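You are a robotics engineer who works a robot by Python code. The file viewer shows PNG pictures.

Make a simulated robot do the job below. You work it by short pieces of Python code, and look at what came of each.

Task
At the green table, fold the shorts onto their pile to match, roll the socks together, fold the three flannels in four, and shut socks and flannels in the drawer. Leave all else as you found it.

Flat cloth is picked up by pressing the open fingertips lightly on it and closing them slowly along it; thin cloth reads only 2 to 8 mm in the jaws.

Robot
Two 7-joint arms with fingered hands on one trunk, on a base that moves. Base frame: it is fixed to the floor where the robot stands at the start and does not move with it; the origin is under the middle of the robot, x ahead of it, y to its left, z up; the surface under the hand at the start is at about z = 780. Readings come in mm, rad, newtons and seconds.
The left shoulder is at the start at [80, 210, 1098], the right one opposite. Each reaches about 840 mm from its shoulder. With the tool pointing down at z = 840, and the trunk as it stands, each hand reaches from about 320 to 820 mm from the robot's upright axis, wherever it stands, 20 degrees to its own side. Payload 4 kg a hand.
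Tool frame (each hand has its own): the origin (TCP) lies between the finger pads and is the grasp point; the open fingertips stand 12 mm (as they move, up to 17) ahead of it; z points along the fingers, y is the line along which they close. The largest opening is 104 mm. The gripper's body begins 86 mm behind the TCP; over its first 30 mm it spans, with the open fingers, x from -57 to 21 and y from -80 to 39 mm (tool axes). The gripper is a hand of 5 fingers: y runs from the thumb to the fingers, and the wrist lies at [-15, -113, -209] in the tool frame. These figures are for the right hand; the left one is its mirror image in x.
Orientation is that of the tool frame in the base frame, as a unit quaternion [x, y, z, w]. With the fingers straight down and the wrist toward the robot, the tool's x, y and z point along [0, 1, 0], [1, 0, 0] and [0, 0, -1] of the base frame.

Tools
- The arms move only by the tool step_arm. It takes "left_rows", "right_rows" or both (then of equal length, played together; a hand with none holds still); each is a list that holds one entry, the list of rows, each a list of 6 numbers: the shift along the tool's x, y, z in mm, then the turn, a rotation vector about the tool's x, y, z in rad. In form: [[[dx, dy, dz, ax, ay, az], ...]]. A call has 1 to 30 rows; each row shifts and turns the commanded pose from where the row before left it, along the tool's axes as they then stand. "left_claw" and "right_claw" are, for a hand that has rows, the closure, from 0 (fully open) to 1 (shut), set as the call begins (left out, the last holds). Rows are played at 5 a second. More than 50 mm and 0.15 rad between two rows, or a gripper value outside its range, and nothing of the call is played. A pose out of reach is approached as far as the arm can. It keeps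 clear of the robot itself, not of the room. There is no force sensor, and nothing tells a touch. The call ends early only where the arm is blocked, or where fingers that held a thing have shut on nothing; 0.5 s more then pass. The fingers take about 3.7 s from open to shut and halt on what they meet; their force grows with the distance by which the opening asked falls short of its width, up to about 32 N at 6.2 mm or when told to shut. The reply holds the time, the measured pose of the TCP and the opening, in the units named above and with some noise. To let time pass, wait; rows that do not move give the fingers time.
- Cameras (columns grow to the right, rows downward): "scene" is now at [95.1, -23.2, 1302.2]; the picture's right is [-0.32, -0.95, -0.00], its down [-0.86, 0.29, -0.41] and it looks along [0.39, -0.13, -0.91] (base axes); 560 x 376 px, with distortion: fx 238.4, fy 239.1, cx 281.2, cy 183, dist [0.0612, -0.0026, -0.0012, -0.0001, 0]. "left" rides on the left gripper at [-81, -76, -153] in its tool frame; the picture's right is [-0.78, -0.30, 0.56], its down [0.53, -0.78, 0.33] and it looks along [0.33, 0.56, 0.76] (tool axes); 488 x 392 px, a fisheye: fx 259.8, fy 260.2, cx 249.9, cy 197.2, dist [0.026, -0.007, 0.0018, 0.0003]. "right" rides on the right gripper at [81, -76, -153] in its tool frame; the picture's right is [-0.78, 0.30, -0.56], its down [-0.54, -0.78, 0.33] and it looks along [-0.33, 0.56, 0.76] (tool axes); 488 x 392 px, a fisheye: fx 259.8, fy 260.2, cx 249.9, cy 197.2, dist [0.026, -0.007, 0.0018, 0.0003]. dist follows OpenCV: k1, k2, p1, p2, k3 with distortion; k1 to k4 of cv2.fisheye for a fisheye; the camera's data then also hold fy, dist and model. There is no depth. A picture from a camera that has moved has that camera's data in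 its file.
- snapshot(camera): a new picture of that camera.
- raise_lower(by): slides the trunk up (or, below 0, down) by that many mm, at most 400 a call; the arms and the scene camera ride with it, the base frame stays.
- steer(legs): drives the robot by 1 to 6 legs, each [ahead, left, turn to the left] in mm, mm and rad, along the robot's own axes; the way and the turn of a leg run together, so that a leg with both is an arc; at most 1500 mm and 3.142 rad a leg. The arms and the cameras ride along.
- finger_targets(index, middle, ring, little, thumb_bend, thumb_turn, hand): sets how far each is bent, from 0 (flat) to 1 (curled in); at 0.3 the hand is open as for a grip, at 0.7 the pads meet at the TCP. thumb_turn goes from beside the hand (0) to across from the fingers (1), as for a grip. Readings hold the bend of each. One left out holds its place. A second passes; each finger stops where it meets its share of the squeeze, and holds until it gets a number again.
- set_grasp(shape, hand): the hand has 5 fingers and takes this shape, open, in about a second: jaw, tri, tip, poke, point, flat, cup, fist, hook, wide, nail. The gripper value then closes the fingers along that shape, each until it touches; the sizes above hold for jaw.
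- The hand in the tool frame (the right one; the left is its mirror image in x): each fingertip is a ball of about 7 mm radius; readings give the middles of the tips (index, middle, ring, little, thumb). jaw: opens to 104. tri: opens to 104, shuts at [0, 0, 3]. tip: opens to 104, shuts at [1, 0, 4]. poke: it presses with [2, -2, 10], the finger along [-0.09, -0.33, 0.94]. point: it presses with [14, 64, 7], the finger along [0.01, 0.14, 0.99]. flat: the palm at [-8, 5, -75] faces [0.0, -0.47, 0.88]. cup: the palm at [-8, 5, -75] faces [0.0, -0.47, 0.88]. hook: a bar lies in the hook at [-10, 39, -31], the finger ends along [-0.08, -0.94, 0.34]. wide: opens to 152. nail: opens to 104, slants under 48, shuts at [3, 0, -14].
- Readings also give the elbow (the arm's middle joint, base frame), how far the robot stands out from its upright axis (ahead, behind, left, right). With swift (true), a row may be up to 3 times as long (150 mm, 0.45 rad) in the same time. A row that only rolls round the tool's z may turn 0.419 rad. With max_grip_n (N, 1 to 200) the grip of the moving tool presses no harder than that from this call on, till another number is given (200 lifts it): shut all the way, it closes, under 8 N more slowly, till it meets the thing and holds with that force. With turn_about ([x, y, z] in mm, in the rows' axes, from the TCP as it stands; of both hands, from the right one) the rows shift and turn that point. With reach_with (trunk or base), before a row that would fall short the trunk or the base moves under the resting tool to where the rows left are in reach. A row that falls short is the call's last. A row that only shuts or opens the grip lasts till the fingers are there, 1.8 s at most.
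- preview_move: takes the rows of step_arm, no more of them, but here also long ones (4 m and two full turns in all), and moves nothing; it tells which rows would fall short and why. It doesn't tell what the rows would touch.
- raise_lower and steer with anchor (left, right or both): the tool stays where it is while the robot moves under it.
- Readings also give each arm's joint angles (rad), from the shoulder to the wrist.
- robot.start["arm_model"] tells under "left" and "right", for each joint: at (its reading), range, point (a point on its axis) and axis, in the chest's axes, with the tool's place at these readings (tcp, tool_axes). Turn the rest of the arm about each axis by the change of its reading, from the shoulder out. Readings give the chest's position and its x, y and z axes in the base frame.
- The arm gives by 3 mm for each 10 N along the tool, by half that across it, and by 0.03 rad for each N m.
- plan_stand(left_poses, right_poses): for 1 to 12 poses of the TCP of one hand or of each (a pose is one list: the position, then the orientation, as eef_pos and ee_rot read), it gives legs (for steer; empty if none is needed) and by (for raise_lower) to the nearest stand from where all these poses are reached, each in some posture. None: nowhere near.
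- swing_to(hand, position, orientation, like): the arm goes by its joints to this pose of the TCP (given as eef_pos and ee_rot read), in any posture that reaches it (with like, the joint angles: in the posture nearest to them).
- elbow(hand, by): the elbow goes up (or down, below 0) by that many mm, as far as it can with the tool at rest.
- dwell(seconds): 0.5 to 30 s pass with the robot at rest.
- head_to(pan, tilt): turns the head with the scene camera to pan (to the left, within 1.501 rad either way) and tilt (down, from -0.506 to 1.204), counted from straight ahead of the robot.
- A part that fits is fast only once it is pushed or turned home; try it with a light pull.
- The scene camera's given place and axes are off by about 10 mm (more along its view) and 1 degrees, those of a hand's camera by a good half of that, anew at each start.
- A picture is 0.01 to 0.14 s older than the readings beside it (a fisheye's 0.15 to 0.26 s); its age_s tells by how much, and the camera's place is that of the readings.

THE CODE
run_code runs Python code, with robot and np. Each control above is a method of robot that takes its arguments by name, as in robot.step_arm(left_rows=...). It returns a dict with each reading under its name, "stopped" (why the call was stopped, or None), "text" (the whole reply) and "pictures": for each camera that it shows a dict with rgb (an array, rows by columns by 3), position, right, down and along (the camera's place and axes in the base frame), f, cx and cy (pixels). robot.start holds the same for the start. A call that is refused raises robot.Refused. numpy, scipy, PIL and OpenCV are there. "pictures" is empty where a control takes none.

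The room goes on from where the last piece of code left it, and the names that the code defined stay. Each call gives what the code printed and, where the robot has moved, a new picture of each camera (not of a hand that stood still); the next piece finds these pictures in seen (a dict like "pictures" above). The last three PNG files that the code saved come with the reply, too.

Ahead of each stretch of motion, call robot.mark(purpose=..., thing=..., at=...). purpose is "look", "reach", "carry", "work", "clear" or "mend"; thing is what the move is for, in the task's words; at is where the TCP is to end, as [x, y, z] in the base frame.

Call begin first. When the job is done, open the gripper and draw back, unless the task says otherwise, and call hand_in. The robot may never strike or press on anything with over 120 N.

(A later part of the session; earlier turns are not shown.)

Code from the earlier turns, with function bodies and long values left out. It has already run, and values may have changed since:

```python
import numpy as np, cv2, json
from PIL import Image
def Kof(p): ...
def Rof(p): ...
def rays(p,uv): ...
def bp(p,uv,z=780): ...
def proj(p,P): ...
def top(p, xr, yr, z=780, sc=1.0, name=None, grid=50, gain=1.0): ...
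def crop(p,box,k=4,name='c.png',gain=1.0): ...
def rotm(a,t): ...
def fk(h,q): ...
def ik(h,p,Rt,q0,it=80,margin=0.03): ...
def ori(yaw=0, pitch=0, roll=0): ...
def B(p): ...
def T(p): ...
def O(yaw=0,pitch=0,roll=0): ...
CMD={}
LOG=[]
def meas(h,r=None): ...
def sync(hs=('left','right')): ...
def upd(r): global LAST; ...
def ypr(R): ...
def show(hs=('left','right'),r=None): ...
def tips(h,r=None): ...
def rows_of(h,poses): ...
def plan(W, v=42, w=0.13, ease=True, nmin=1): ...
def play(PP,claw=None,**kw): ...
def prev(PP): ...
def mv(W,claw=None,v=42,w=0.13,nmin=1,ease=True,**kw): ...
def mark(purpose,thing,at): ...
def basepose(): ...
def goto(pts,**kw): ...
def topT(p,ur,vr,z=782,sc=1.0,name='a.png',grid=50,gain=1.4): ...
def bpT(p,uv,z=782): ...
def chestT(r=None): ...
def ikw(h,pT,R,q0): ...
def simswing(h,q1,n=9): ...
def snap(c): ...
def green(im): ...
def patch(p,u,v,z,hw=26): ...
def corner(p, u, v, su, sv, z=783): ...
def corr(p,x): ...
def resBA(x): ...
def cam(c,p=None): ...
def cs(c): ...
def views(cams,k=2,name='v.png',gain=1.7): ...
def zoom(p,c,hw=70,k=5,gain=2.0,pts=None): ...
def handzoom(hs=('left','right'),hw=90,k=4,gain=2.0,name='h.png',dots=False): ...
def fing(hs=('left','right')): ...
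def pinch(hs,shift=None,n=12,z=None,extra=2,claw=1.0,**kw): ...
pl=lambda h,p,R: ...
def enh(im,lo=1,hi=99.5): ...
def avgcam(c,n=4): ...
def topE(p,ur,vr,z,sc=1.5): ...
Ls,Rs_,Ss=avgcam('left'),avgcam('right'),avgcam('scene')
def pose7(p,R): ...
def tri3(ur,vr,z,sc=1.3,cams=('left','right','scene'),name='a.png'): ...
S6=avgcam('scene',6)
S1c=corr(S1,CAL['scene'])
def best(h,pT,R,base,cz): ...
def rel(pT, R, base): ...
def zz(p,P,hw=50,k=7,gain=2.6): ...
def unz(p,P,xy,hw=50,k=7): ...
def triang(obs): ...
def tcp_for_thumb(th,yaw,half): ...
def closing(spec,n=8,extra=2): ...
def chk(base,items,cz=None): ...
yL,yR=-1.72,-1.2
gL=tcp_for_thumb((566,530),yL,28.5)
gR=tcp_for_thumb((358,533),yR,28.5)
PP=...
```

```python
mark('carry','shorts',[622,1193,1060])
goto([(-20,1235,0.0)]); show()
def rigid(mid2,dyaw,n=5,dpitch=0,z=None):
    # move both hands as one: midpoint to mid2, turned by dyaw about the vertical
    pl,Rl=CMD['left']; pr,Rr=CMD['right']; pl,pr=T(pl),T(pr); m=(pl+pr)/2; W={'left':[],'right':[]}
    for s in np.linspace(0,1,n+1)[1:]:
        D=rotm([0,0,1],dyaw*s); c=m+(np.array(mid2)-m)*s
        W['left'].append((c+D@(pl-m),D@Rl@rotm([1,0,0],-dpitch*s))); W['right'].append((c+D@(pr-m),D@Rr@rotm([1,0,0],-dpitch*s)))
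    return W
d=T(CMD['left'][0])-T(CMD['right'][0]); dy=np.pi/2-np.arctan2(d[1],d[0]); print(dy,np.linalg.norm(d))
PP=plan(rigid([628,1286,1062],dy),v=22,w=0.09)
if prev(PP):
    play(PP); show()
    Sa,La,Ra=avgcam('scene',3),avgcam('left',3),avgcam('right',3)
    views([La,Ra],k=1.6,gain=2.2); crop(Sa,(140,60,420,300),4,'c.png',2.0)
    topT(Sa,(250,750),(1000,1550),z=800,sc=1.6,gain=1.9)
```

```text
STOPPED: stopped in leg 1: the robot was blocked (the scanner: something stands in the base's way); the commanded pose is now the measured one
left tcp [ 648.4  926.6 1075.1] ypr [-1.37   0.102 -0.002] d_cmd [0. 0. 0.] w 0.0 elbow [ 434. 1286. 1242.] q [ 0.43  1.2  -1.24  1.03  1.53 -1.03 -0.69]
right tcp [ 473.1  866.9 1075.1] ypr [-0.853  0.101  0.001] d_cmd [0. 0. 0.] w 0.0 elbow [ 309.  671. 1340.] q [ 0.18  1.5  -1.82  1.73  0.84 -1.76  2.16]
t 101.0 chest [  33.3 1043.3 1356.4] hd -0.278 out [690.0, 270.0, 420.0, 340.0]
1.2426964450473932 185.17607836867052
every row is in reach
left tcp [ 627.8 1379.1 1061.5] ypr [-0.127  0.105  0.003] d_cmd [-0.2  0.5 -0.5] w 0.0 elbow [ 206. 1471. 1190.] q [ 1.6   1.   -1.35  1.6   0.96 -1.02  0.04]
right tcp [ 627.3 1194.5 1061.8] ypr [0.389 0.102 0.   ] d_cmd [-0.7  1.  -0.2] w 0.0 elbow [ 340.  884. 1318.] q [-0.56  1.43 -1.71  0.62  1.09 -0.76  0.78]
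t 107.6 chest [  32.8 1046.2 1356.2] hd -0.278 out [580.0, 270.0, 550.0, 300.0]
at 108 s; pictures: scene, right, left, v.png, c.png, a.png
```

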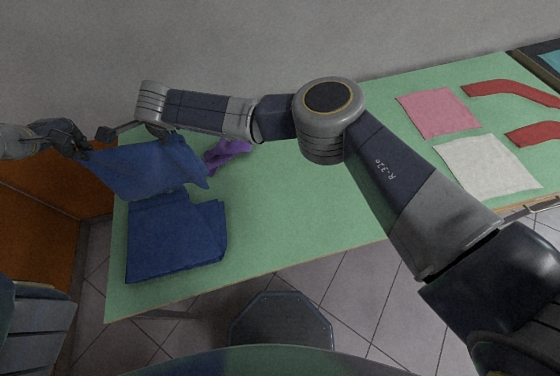

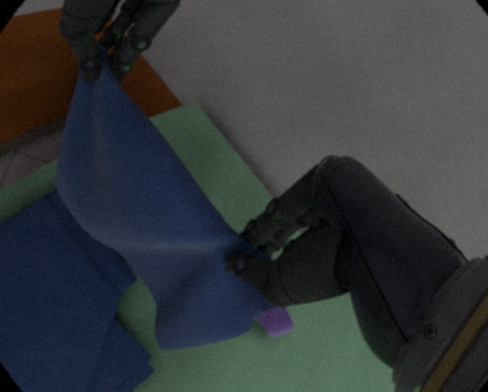

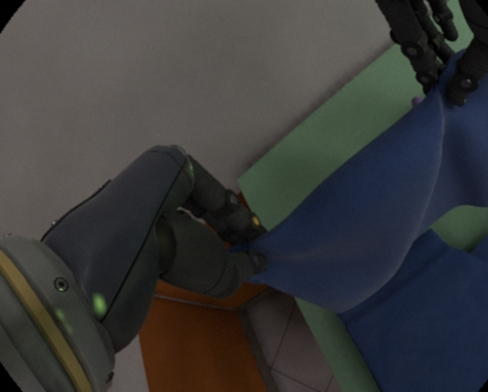

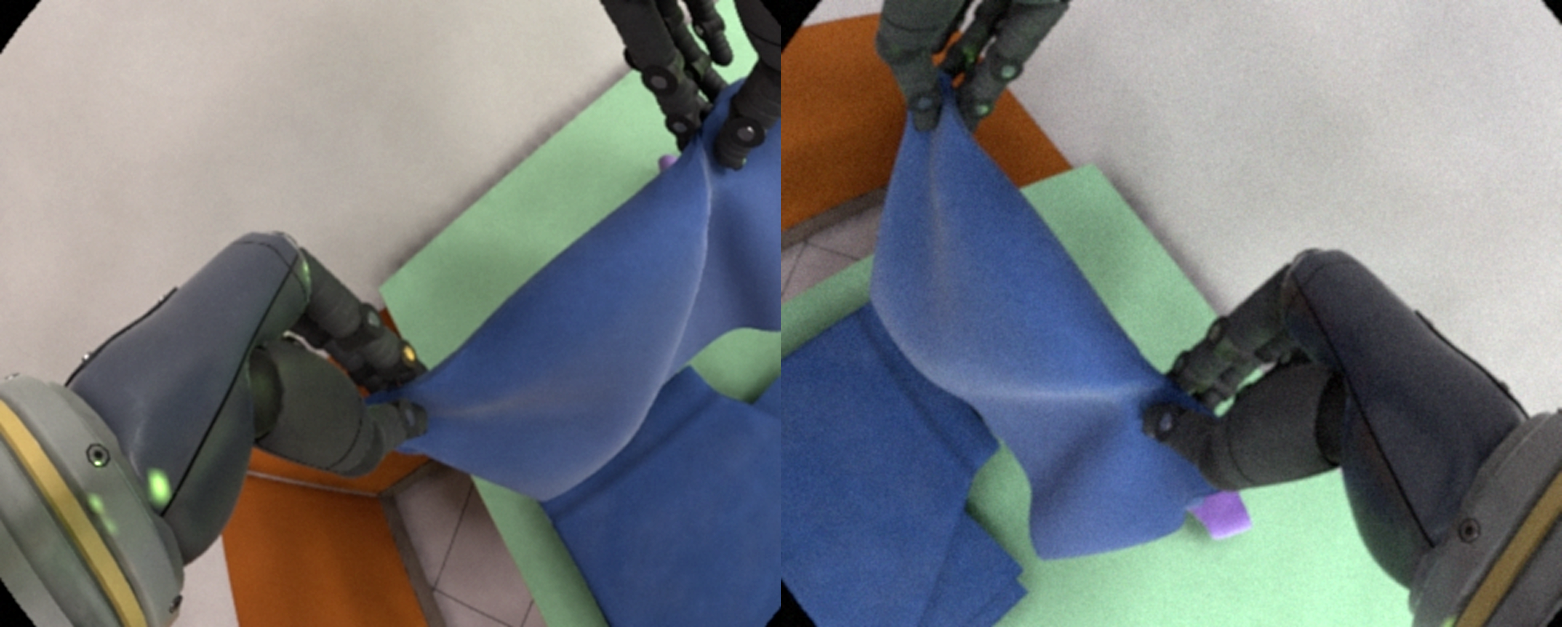

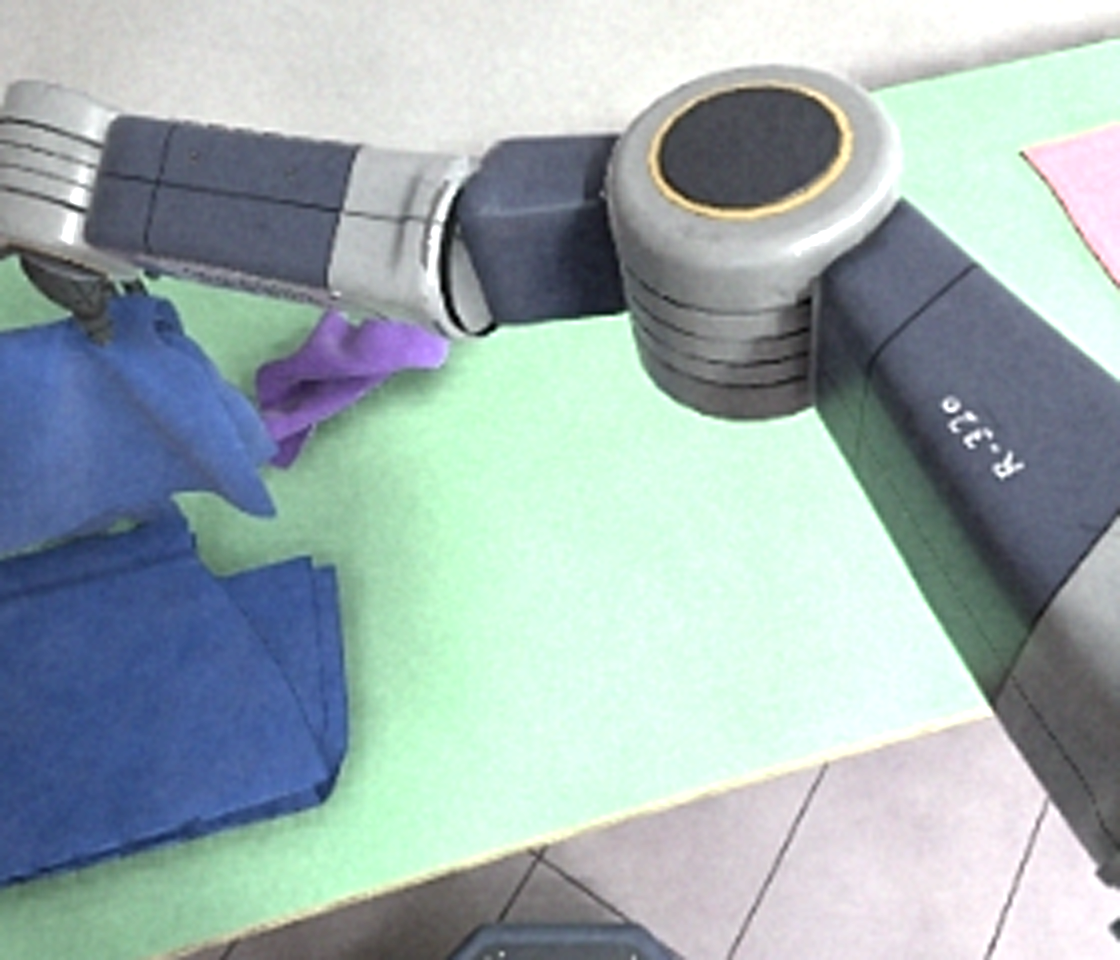

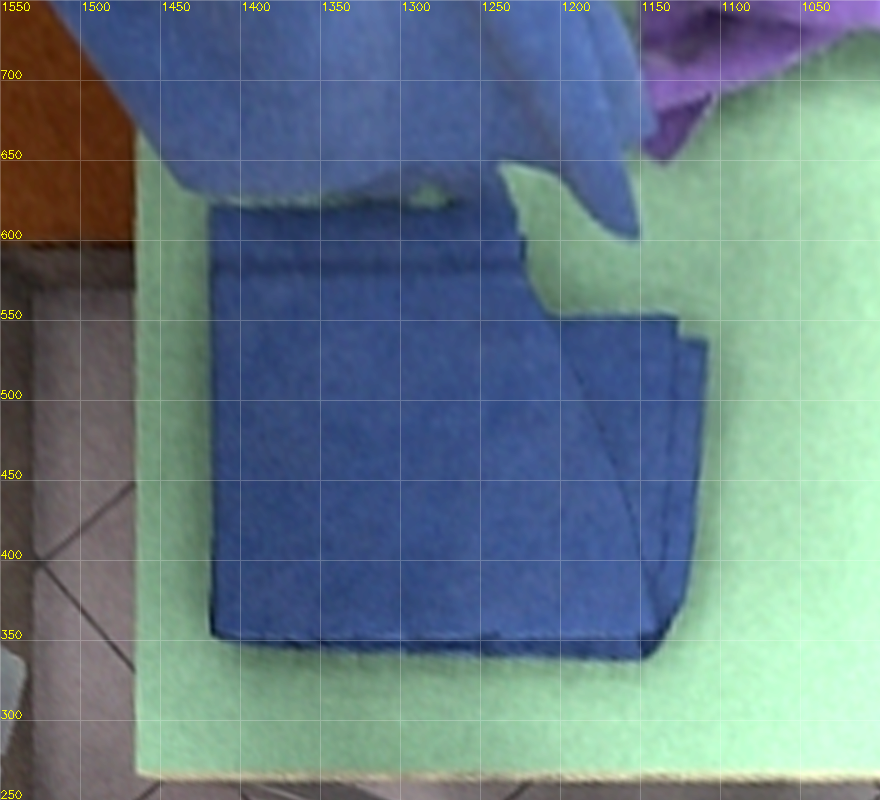

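```python
topT(Sa,(-100,700),(600,1900),z=5,sc=0.9,grid=100,gain=1.9)
it=[('left',[628,1381,1030],O(-0.127,0.1)),('right',[628,1196,1030],O(0.39,0.1)),('left',[500,1381,910],O(-0.127,0.2)),('right',[500,1196,910],O(0.39,0.2)),('left',[384,1381,820],O(-0.127,0.3)),('right',[384,1196,820],O(0.39,0.3))]
for base,cz in [((33,1046,-0.278),1250),((-60,1180,0.1),1300),((-60,1180,0.1),1200),((-40,1100,0.25),1250)]: chk(base,it,cz)
```

```text
(33, 1046, -0.278)
   left [628, 1381, 1030] (0.48, 330, [1.39, 0.9, -0.89, 1.64, 0.86, -1.4, -0.07], [253.0, 1439.0, 1054.0])
   right [628, 1196, 1030] (0.64, 272, [-0.57, 1.36, -1.06, 0.68, 0.66, -1.05, 0.57], [334.0, 892.0, 1178.0])
   left [500, 1381, 910] (0.4, 104, [1.47, 0.07, -0.41, 1.94, 0.66, -1.42, -0.8], [160.0, 1232.0, 949.0])
   right [500, 1196, 910] (0.9, 238, [-0.41, 0.91, -1.24, 1.26, 0.16, -1.11, 1.01], [285.0, 836.0, 1062.0])
   left [384, 1381, 820] (0.36, 12, [1.5, -0.29, 0.06, 1.85, 0.96, -1.44, -1.48], [133.0, 1130.0, 968.0])
   right [384, 1196, 820] (0.89, 112, [-0.37, 0.56, -1.45, 1.39, -0.35, -1.12, 1.34], [210.0, 818.0, 995.0])
(-60, 1180, 0.1)
   left [628, 1381, 1030] (0.97, 335, [0.36, 1.13, -1.01, 1.01, 0.71, -1.02, 0.27], [228.0, 1530.0, 1161.0])
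   right [628, 1196, 1030] (0.96, 325, [0.24, 1.12, -1.04, 1.04, 0.66, -1.04, 0.38], [300.0, 926.0, 1162.0])
   left [500, 1381, 910] (1.06, 254, [0.81, 0.57, -1.27, 1.51, 0.3, -0.86, 0.33], [78.0, 1533.0, 1044.0])
   right [500, 1196, 910] (1.07, 246, [0.54, 0.58, -1.29, 1.5, 0.13, -0.92, 0.59], [176.0, 894.0, 1048.0])
   left [384, 1381, 820] (0.29, 258, [1.29, 0.79, -2.27, 1.62, -0.44, -0.58, 1.4], [23.0, 1619.0, 1097.0])
   right [384, 1196, 820] (0.41, 168, [1.22, 0.38, -2.15, 1.58, -0.48, -0.7, 1.07], [78.0, 863.0, 1027.0])
(-60, 1180, 0.1)
   left [628, 1381, 1030] (0.79, 353, [0.34, 1.3, -0.94, 1.04, 0.79, -1.21, 0.27], [249.0, 1535.0, 1109.0])
   right [628, 1196, 1030] (0.77, 343, [0.22, 1.3, -0.97, 1.07, 0.75, -1.23, 0.37], [321.0, 928.0, 1111.0])
   left [500, 1381, 910] (0.88, 294, [0.76, 0.76, -1.19, 1.68, 0.43, -1.13, 0.4], [114.0, 1562.0, 977.0])
   right [500, 1196, 910] (0.82, 289, [0.5, 0.79, -1.23, 1.67, 0.31, -1.18, 0.62], [224.0, 881.0, 986.0])
   left [384, 1381, 820] (0.37, 258, [1.19, 1.06, -2.19, 1.93, -0.14, -0.78, 1.36], [56.0, 1659.0, 1063.0])
   right [384, 1196, 820] (0.58, 187, [1.05, 0.51, -1.98, 1.89, -0.24, -0.99, 0.93], [113.0, 845.0, 942.0])
(-40, 1100, 0.25)
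   left [628, 1381, 1030] (0.87, 344, [0.29, 1.25, -0.96, 0.91, 0.88, -1.06, 0.07], [216.0, 1482.0, 1144.0])
   right [628, 1196, 1030] (0.77, 335, [0.28, 1.17, -1.02, 1.19, 0.58, -1.24, 0.57], [359.0, 891.0, 1125.0])
   left [500, 1381, 910] (1.06, 286, [0.76, 0.72, -1.21, 1.51, 0.57, -0.92, 0.14], [70.0, 1497.0, 1020.0])
   right [500, 1196, 910] (0.83, 259, [0.49, 0.65, -1.29, 1.64, 0.06, -1.18, 0.81], [256.0, 856.0, 1009.0])
   left [384, 1381, 820] (0.38, 258, [1.49, 0.68, -2.04, 1.71, 0.31, -0.48, 0.36], [-66.0, 1513.0, 1021.0])
   right [384, 1196, 820] (0.54, 163, [0.93, 0.42, -2.02, 1.72, -0.49, -1.07, 1.23], [177.0, 822.0, 980.0])
at 108 s; pictures: a.png
```

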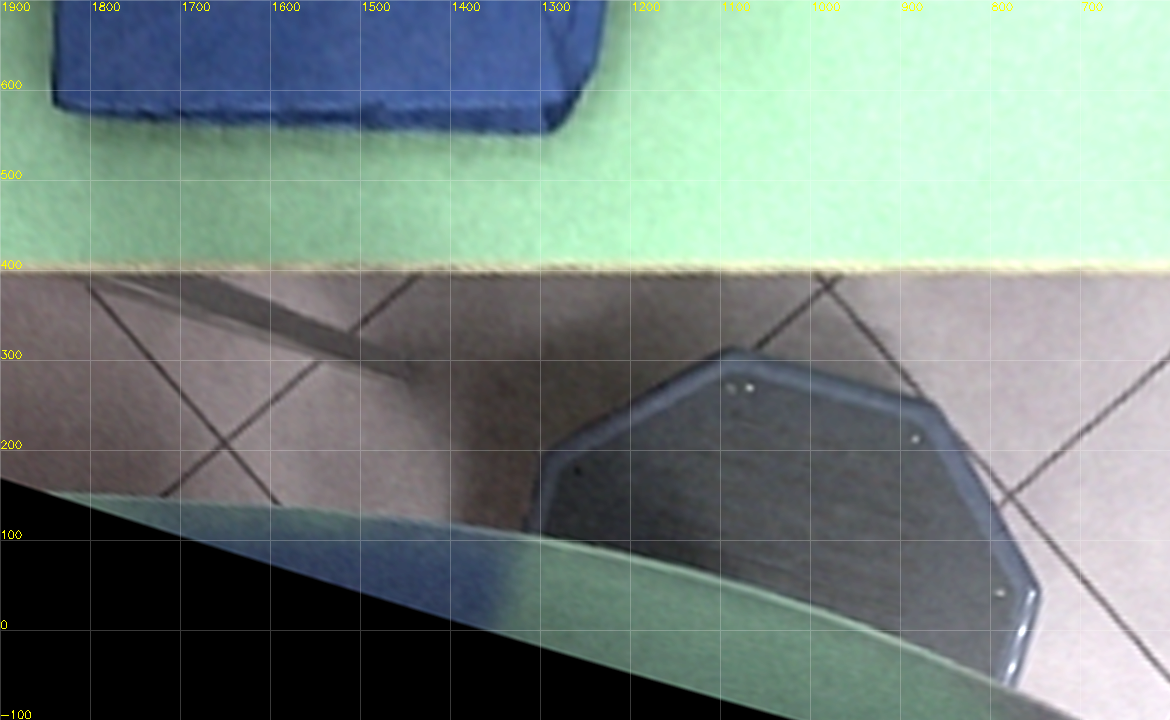

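```python
mark('carry','shorts',[384,1196,822])
r=goto([(-65,1110,0.2)],anchor='both'); show()
if not r['stopped']:
    yl,yr=-0.127,0.389
    def both(u,z,p,vl=1381.5): return {'left':([u,vl,z],O(yl,p)),'right':([u,vl-184.5,z],O(yr,p))}
    def path(lst): return {h:[both(*a)[h] for a in lst] for h in ('left','right')}
    ok=prev(plan(path([(622,1030,0.1),(590,995,0.12),(545,952,0.16),(470,885,0.25),(410,838,0.33),(385,822,0.36)]),v=20))
    if ok:
        play(plan(path([(622,1030,0.1),(590,995,0.12),(560,965,0.15)]),v=18)); show()
        Sa,La,Ra=avgcam('scene',3),avgcam('left',3),avgcam('right',3)
        views([La,Ra],k=1.6,gain=2.2); crop(Sa,(140,60,420,300),4,'c.png',2.0)
```

```text
STOPPED: stopped in leg 1: the robot was blocked (the scanner: something stands in the base's way); the commanded pose is now the measured one
left tcp [ 626.6 1379.5 1061.5] ypr [-0.124  0.105  0.002] d_cmd [0. 0. 0.] w 0.0 elbow [ 205. 1471. 1190.] q [ 1.59  1.   -1.35  1.6   0.96 -1.02  0.04]
right tcp [ 626.8 1194.3 1062.3] ypr [0.393 0.103 0.001] d_cmd [0. 0. 0.] w 0.0 elbow [ 340.  883. 1318.] q [-0.55  1.44 -1.71  0.63  1.09 -0.76  0.78]
t 110.6 chest [  32.  1046.6 1356.2] hd -0.274 out [590.0, 270.0, 550.0, 300.0]
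at 111 s; pictures: scene
```

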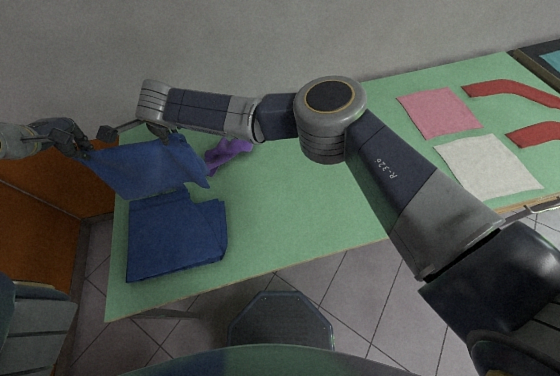

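```python
mark('look','floor beside the base',[627,1195,1062])
r=upd(robot.head_to(pan=1.5,tilt=1.0)); Sb=avgcam('scene',3); crop(Sb,(0,0,560,376),2.4,'c.png',1.9)
topT(Sb,(-900,600),(700,2100),z=5,sc=0.6,grid=100,gain=1.9)
```

```text
at 113 s; pictures: scene, c.png, a.png
```

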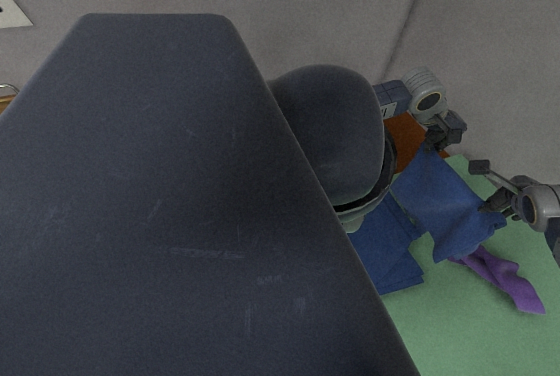

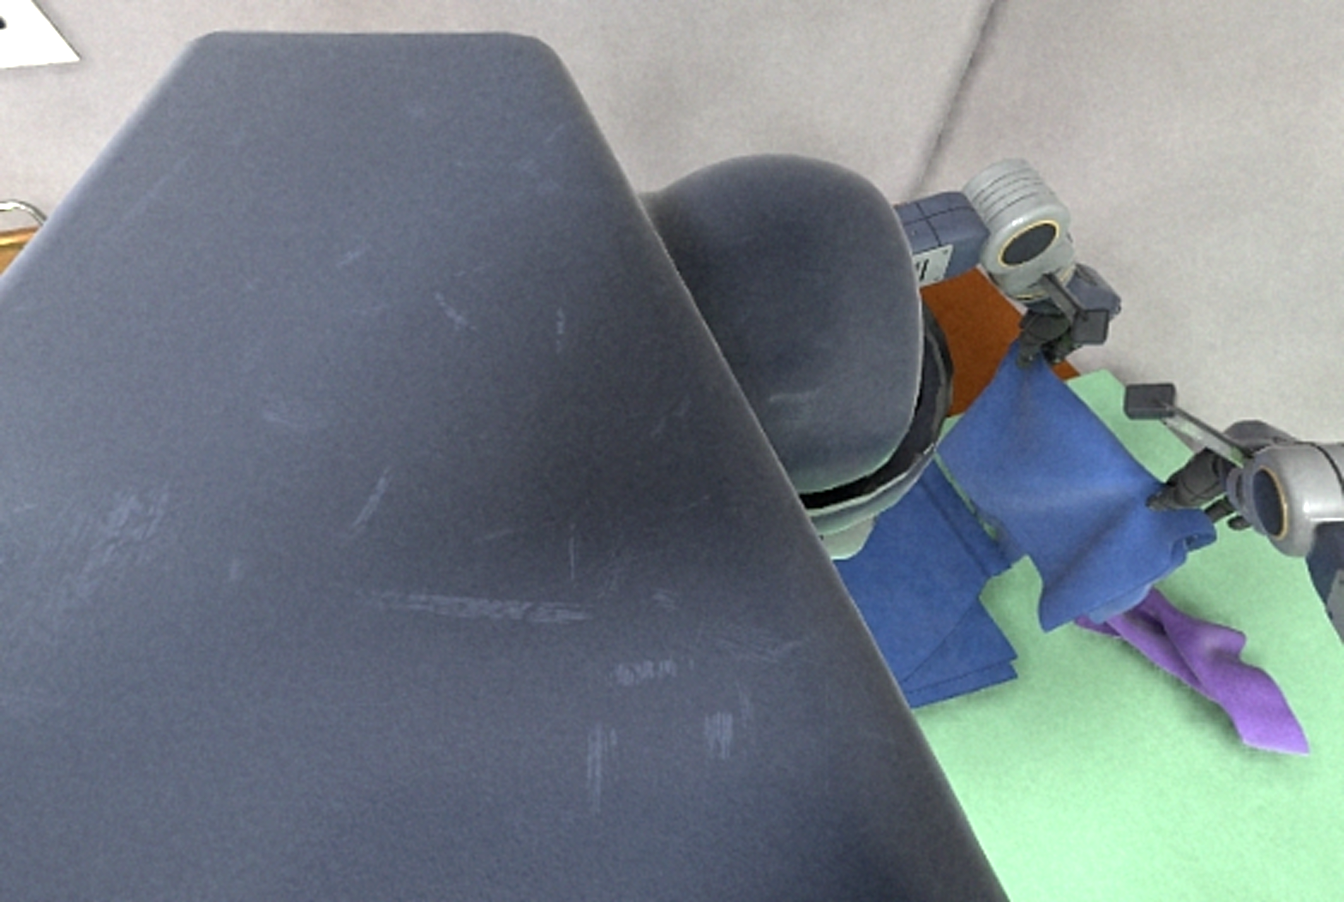

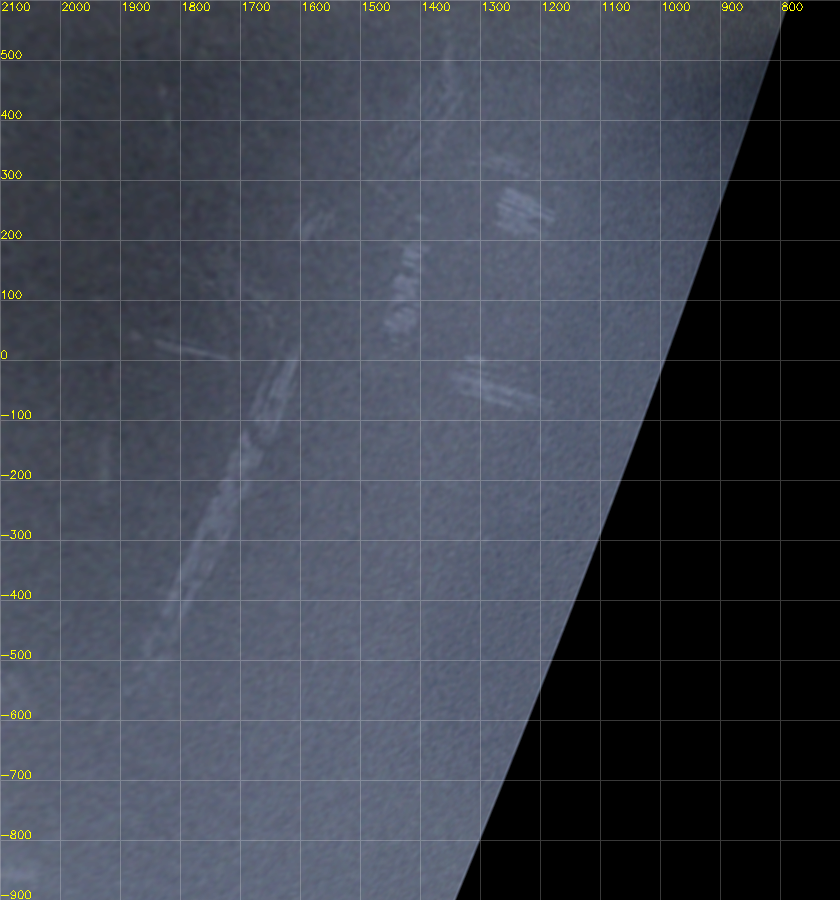

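```python
print([(r['time'],list(r['pictures'])) for r in LOG if r.get('pictures')])
cands={'Ls':Ls,'Rs':Rs_,'La':La,'Ra':Ra}
ims=[topT(p,(-700,600),(700,2100),z=5,sc=0.45,name=None,grid=200,gain=2.2) for p in cands.values()]
Image.fromarray(np.vstack([np.hstack(ims[:2]),np.hstack(ims[2:])])).save('a.png')
```

```text
[]
at 113 s; pictures: a.png
```

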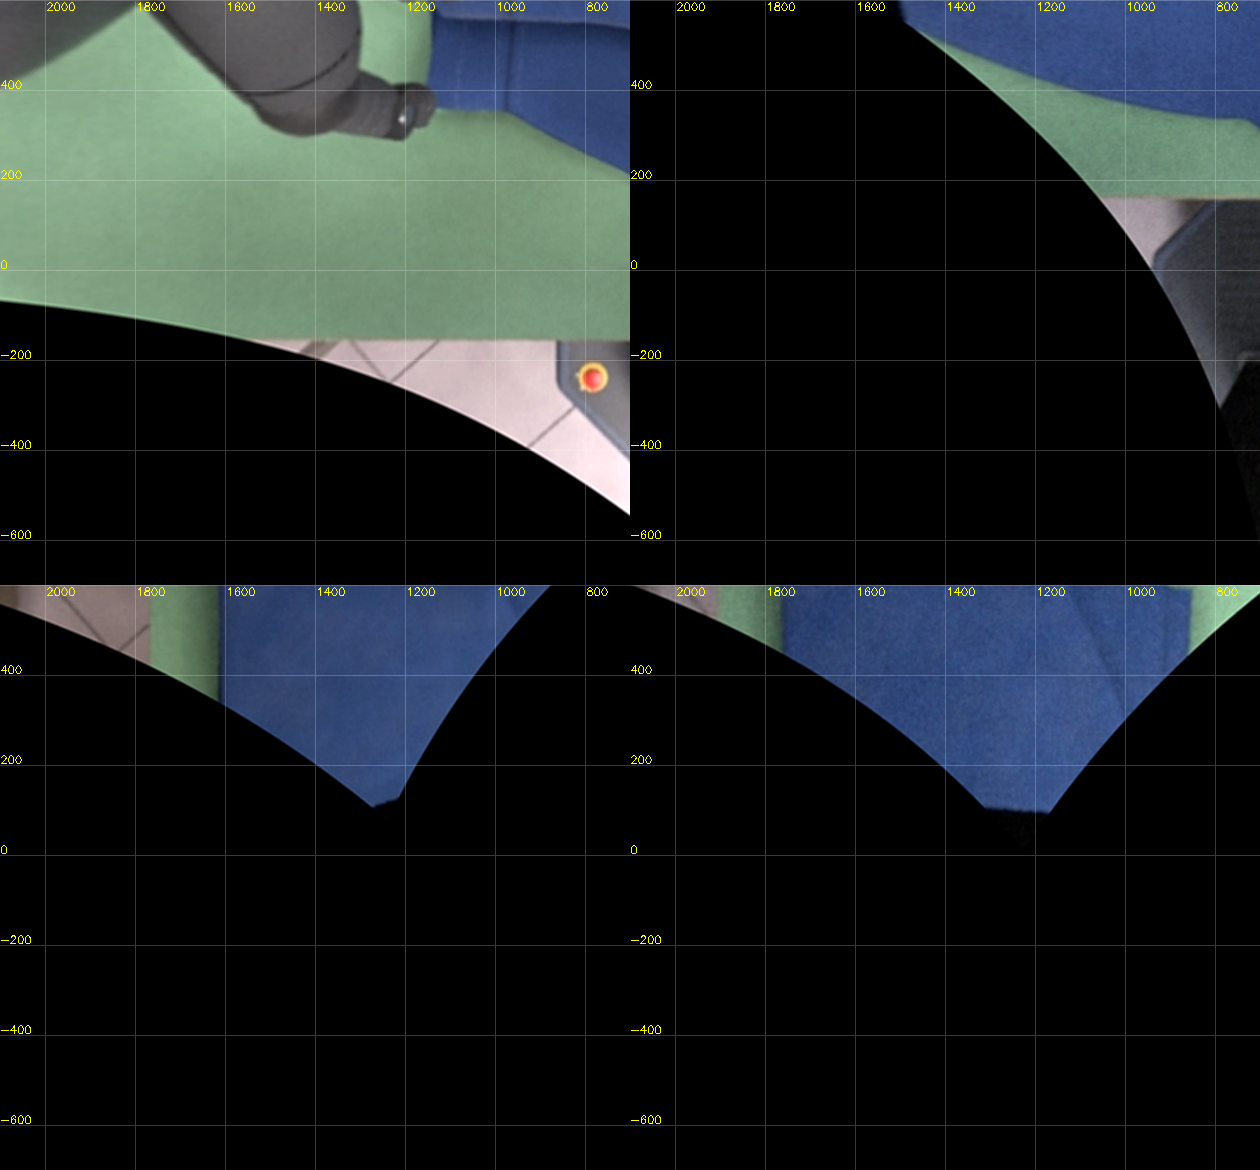

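```python
r=upd(robot.head_to(pan=1.5,tilt=0.45)); Sb=avgcam('scene',3); crop(Sb,(0,0,560,376),2.4,'c.png',1.7)
crop(Ls,(230,300,488,392),5,'a.png',2.0)
```

```text
at 114 s; pictures: scene, c.png, a.png
```

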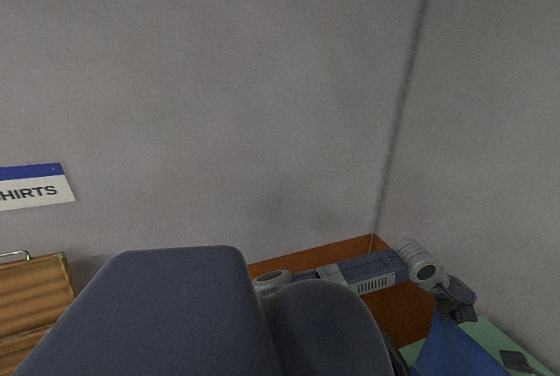

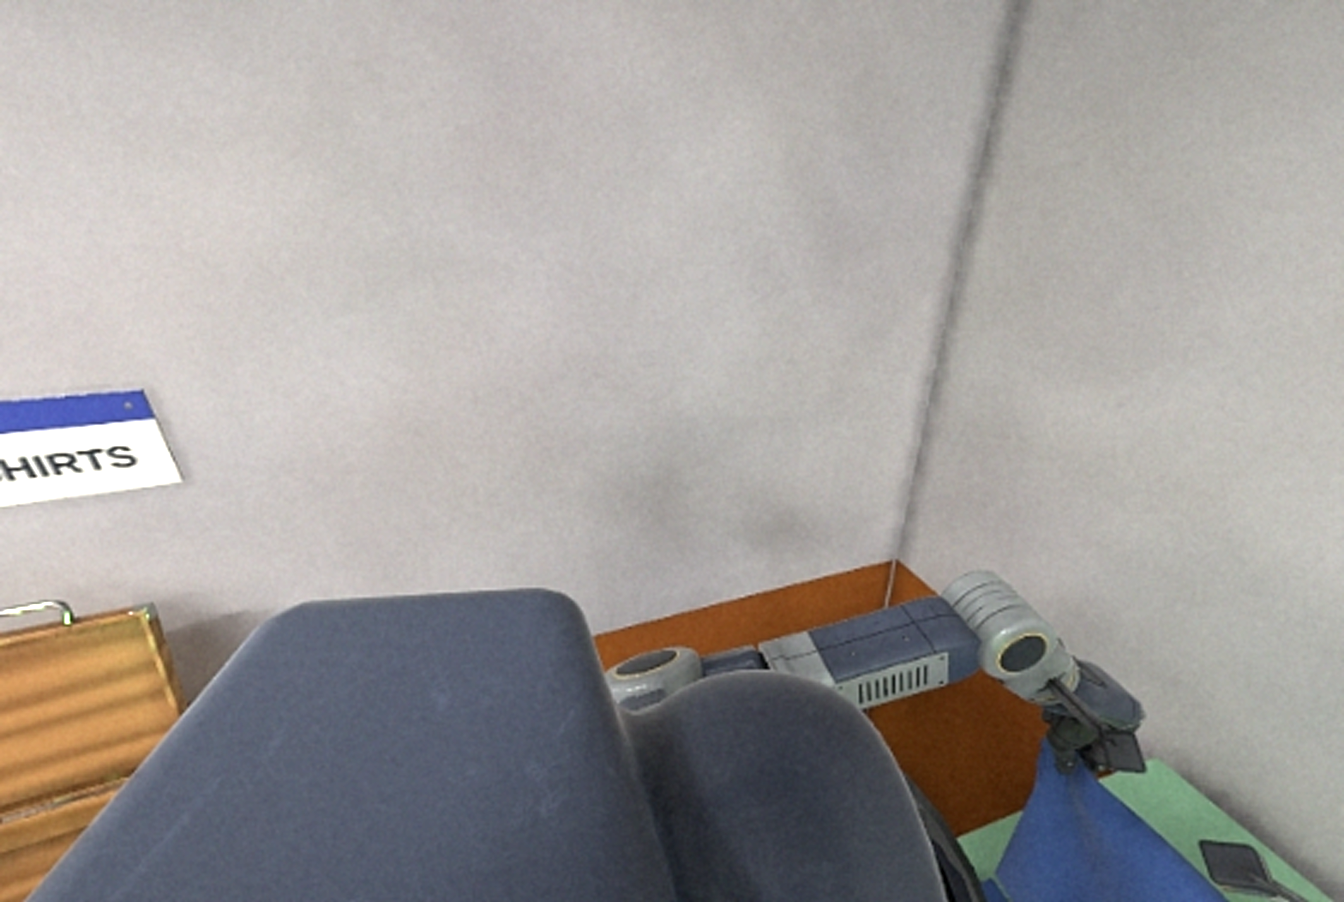

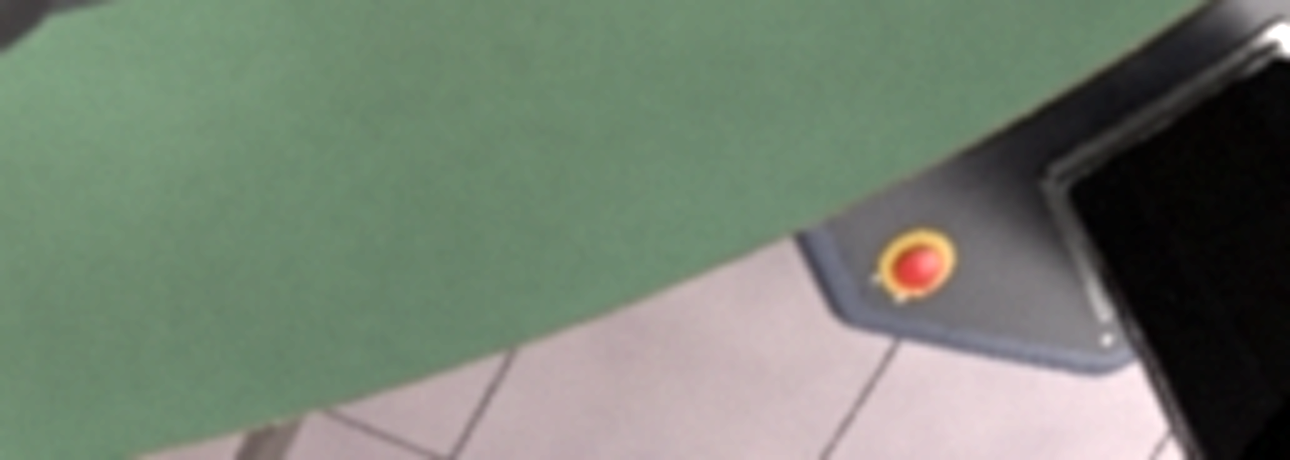

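```python
mark('carry','shorts',[384,1196,822])
yl,yr=-0.127,0.389
def both(u,z,p,vl=1381.5): return {'left':([u,vl,z],O(yl,p)),'right':([u,vl-184.5,z],O(yr,p))}
def path(lst): return {h:[both(*a)[h] for a in lst] for h in ('left','right')}
r=goto([(35,1010,-0.1),(0,990,0.35)],anchor='both'); show()
upd(robot.head_to(pan=0.1,tilt=1.0))
if not r['stopped']:
    ok=prev(plan(path([(622,1030,0.1),(590,995,0.12),(545,952,0.16),(470,885,0.25),(410,838,0.33),(385,822,0.36)]),v=20))
    if ok:
        play(plan(path([(622,1030,0.1),(590,995,0.12),(565,970,0.15)]),v=18)); show()
        Sa,La,Ra=avgcam('scene',3),avgcam('left',3),avgcam('right',3)
        views([La,Ra],k=1.6,gain=2.2); crop(Sa,(140,60,420,300),4,'c.png',2.0)
```

```text
left tcp [ 628.8 1375.  1061.3] ypr [-0.127  0.101  0.001] d_cmd [0. 0. 0.] w 0.0 elbow [ 192. 1417. 1251.] q [ 0.4   1.23 -1.21  0.79  1.22 -0.83 -0.2 ]
right tcp [ 627.  1189.6 1062. ] ypr [0.383 0.102 0.   ] d_cmd [0. 0. 0.] w 0.0 elbow [ 441.  840. 1338.] q [ 0.2   1.49 -1.82  1.14  0.87 -0.93  1.23]
t 120.2 chest [6.000e-01 9.899e+02 1.357e+03] hd 0.344 out [770.0, 270.0, 410.0, 360.0]
every row is in reach
left tcp [ 564.7 1380.9  970.3] ypr [-0.124  0.149  0.   ] d_cmd [-0.3 -0.6  0.3] w 0.0 elbow [ 121. 1426. 1184.] q [ 0.63  0.98 -1.31  1.02  1.08 -0.67 -0.21]
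right tcp [ 564.9 1197.   968.7] ypr [0.392 0.146 0.   ] d_cmd [-0.1  0.  -1.3] w 0.0 elbow [ 432.  852. 1284.] q [ 0.16  1.3  -1.94  1.22  0.52 -0.94  1.58]
t 125.2 chest [-1.0000e-01  9.8970e+02  1.3565e+03] hd 0.344 out [710.0, 270.0, 440.0, 350.0]
at 125 s; pictures: scene, right, left, v.png, c.png
```

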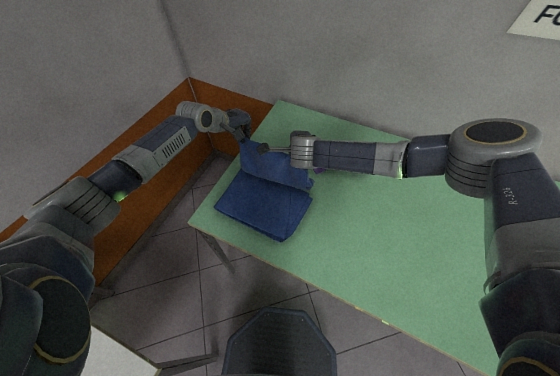

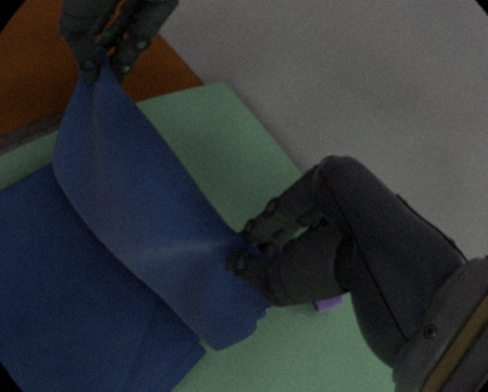

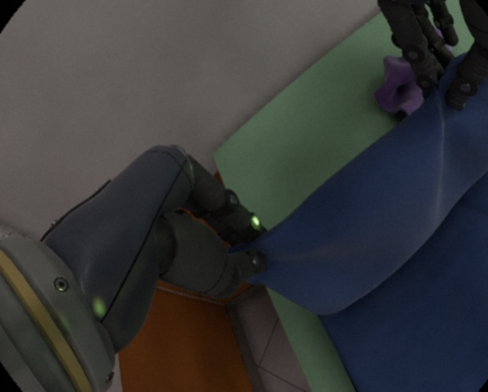

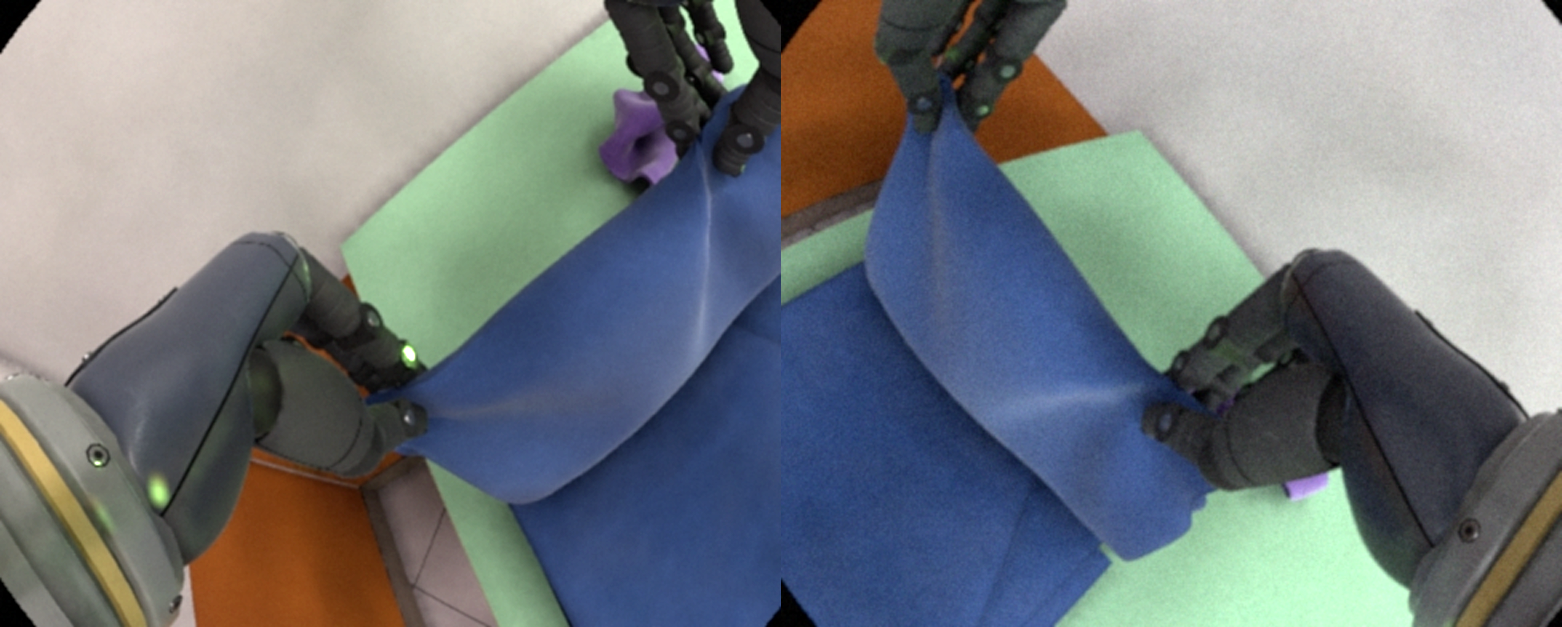

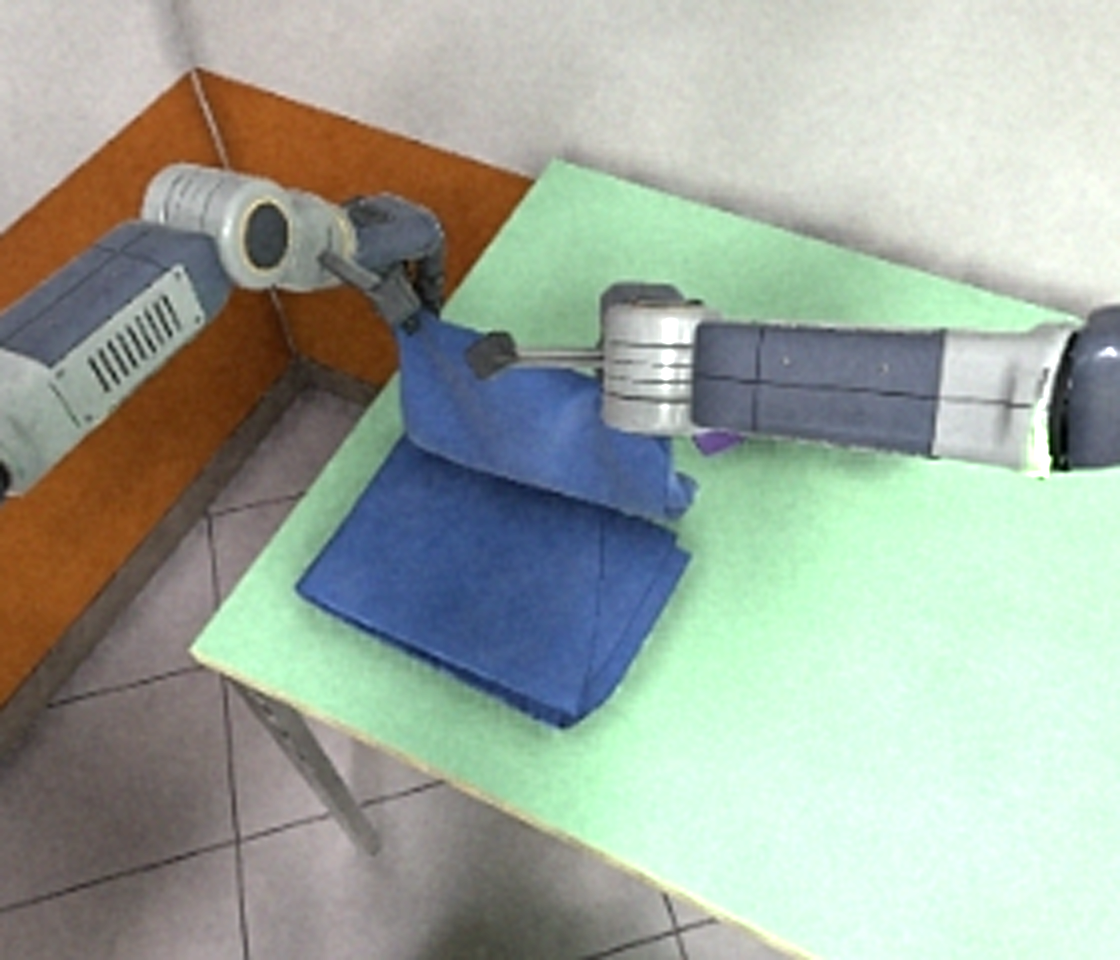

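```python
print(triang([(La,(324,313)),(Ra,(54,165)),(Sa,(241.5,169))]))
print(triang([(Ra,(215,350)),(Sa,(308,189))]))
```

```text
(array([ 533.4, 1403. ,  814.3]), [2.4, 1.5, 0.4])
(array([ 527.6, 1127.9,  863.9]), [0.8, 0.2])
at 125 s; pictures: none, as the robot has not moved
```

```python
mark('carry','shorts',[380,1197,826])
PP=plan(path([(570,952,0.15),(540,950,0.17),(500,941,0.2),(455,908,0.27),(410,862,0.33),(384,832,0.38)]),v=16)
if prev(PP):
    play(PP); show()
    Sa,La,Ra=avgcam('scene',3),avgcam('left',3),avgcam('right',3)
    views([La,Ra],k=1.6,gain=2.2); topT(Sa,(250,750),(1000,1550),z=810,sc=1.6,gain=1.9)
```

```text
every row is in reach
left tcp [ 385.2 1380.8  835.2] ypr [-0.128  0.392 -0.001] d_cmd [ 1.2 -0.7  3.2] w 0.0 elbow [ -65. 1324. 1086.] q [ 1.6   0.43 -1.75  1.21  1.63 -0.46 -1.4 ]
right tcp [ 384.4 1197.6  834.2] ypr [ 0.391  0.387 -0.001] d_cmd [0.4 0.6 2.2] w 0.0 elbow [ 352.  910. 1163.] q [-0.15  0.83 -2.12  1.15 -0.13 -1.33  2.22]
t 129.4 chest [  -2.7  988.8 1357.1] hd 0.344 out [540.0, 270.0, 400.0, 280.0]
at 129 s; pictures: scene, right, left, v.png, a.png
```

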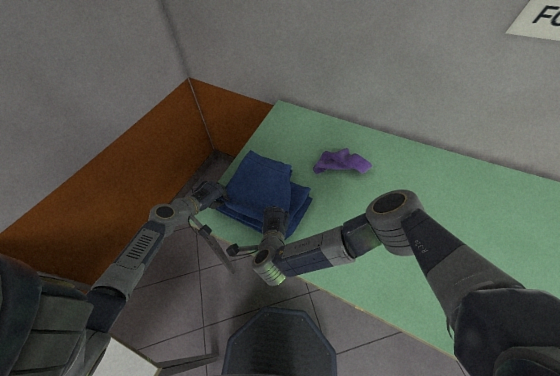

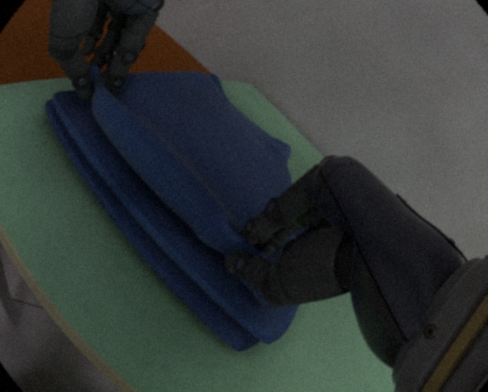

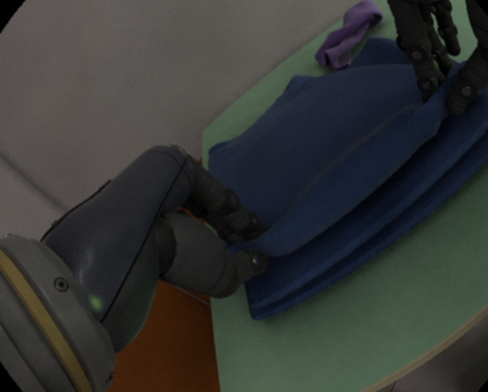

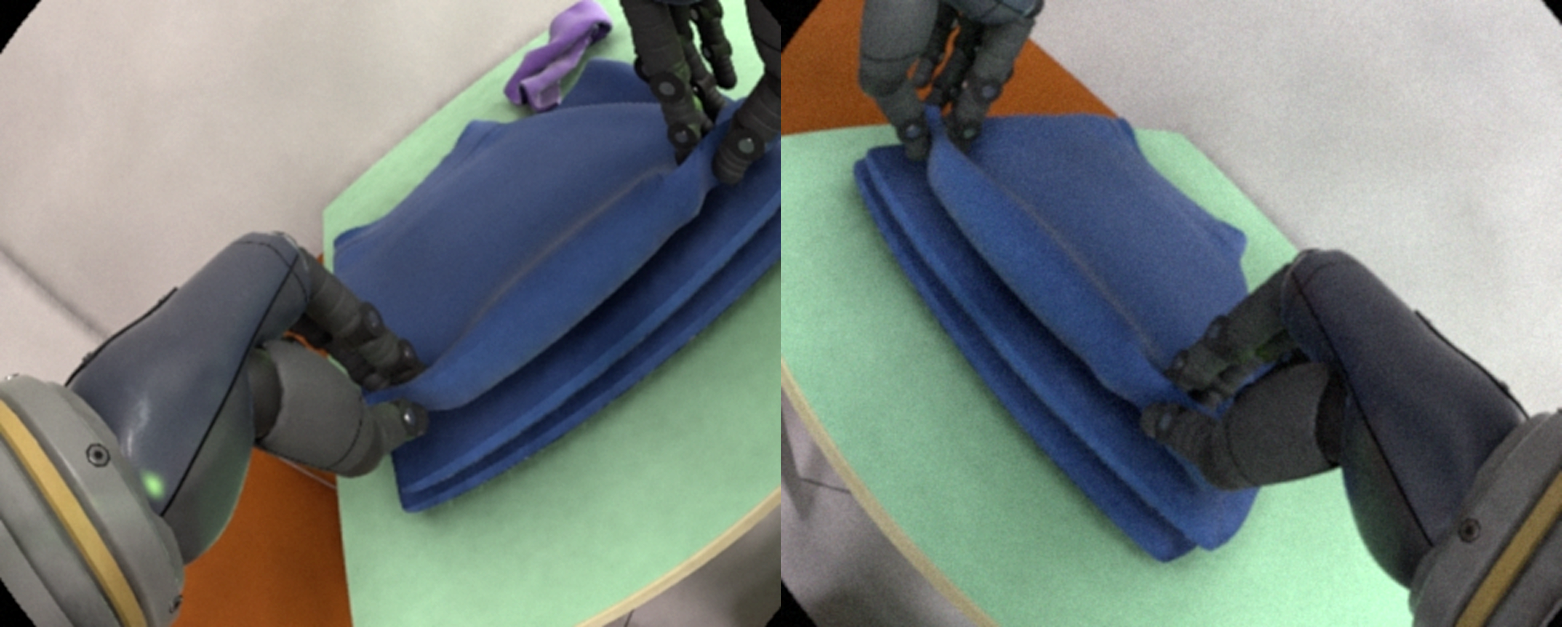

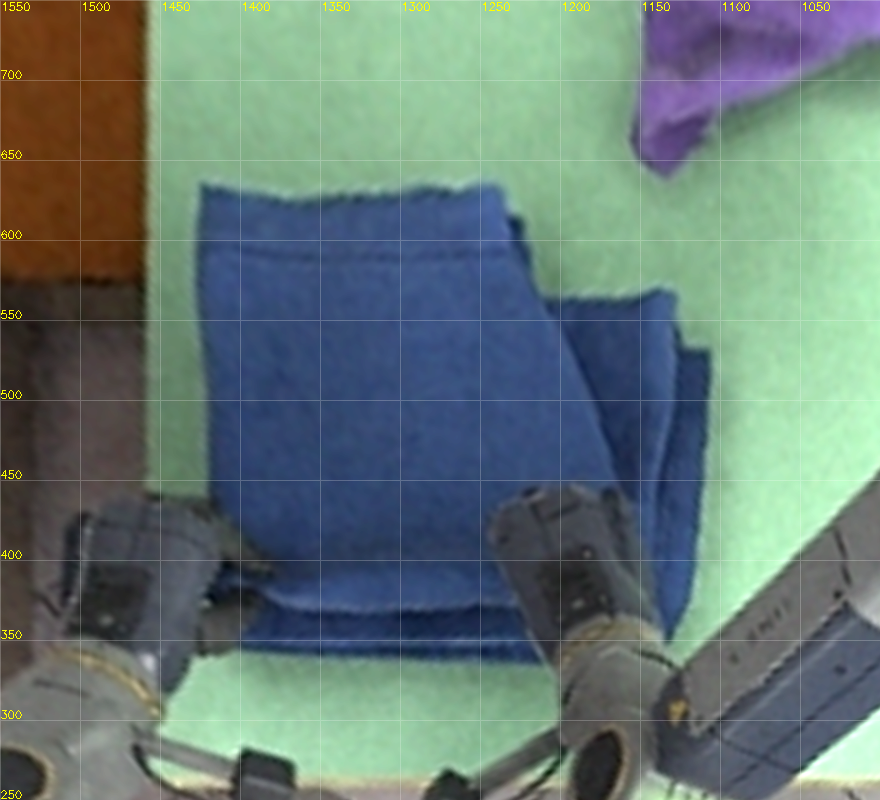

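```python
def pl2(lst,vl=1380): return {h:[(B(both(*a,vl=vl)[h][0]),both(*a,vl=vl)[h][1]) for a in lst] for h in ('left','right')}
play(pl2([(382,838,0.38),(377,839,0.38),(374,839,0.38)]))
mark('clear','shorts',[372,1196,900])
PP=pl2([(374,840,.38),(373,841,.37),(372,843,.36),(371,845,.35),(370,847,.34),(368,849,.33),(366,852,.32),(365,862,.3),(366,882,.25),(372,905,.2),(380,920,.15)])
if prev(PP):
    play(PP,{'left':0.5,'right':0.5}); show()
    Sa,La,Ra=avgcam('scene',3),avgcam('left',3),avgcam('right',3)
    views([La,Ra],k=1.6,gain=2.2); topT(Sa,(250,950),(850,1550),z=815,sc=1.4,gain=1.9)
```

```text
every row is in reach
left tcp [ 379.9 1380.3  919.8] ypr [-0.13   0.154 -0.001] d_cmd [-0.1  0.3 -0.2] w 52.0 elbow [ -63. 1386. 1120.] q [ 1.47  0.65 -1.71  1.57  0.92 -0.72 -0.39]
right tcp [ 379.3 1196.3  919.5] ypr [ 0.392  0.148 -0.006] d_cmd [-0.7  0.8 -0.5] w 52.0 elbow [ 396.  884. 1212.] q [ 0.01  1.04 -1.97  1.5   0.21 -1.37  1.91]
t 133.8 chest [-1.3000e+00  9.8990e+02  1.3578e+03] hd 0.344 out [560.0, 270.0, 470.0, 290.0]
at 134 s; pictures: scene, right, left, v.png, a.png
```

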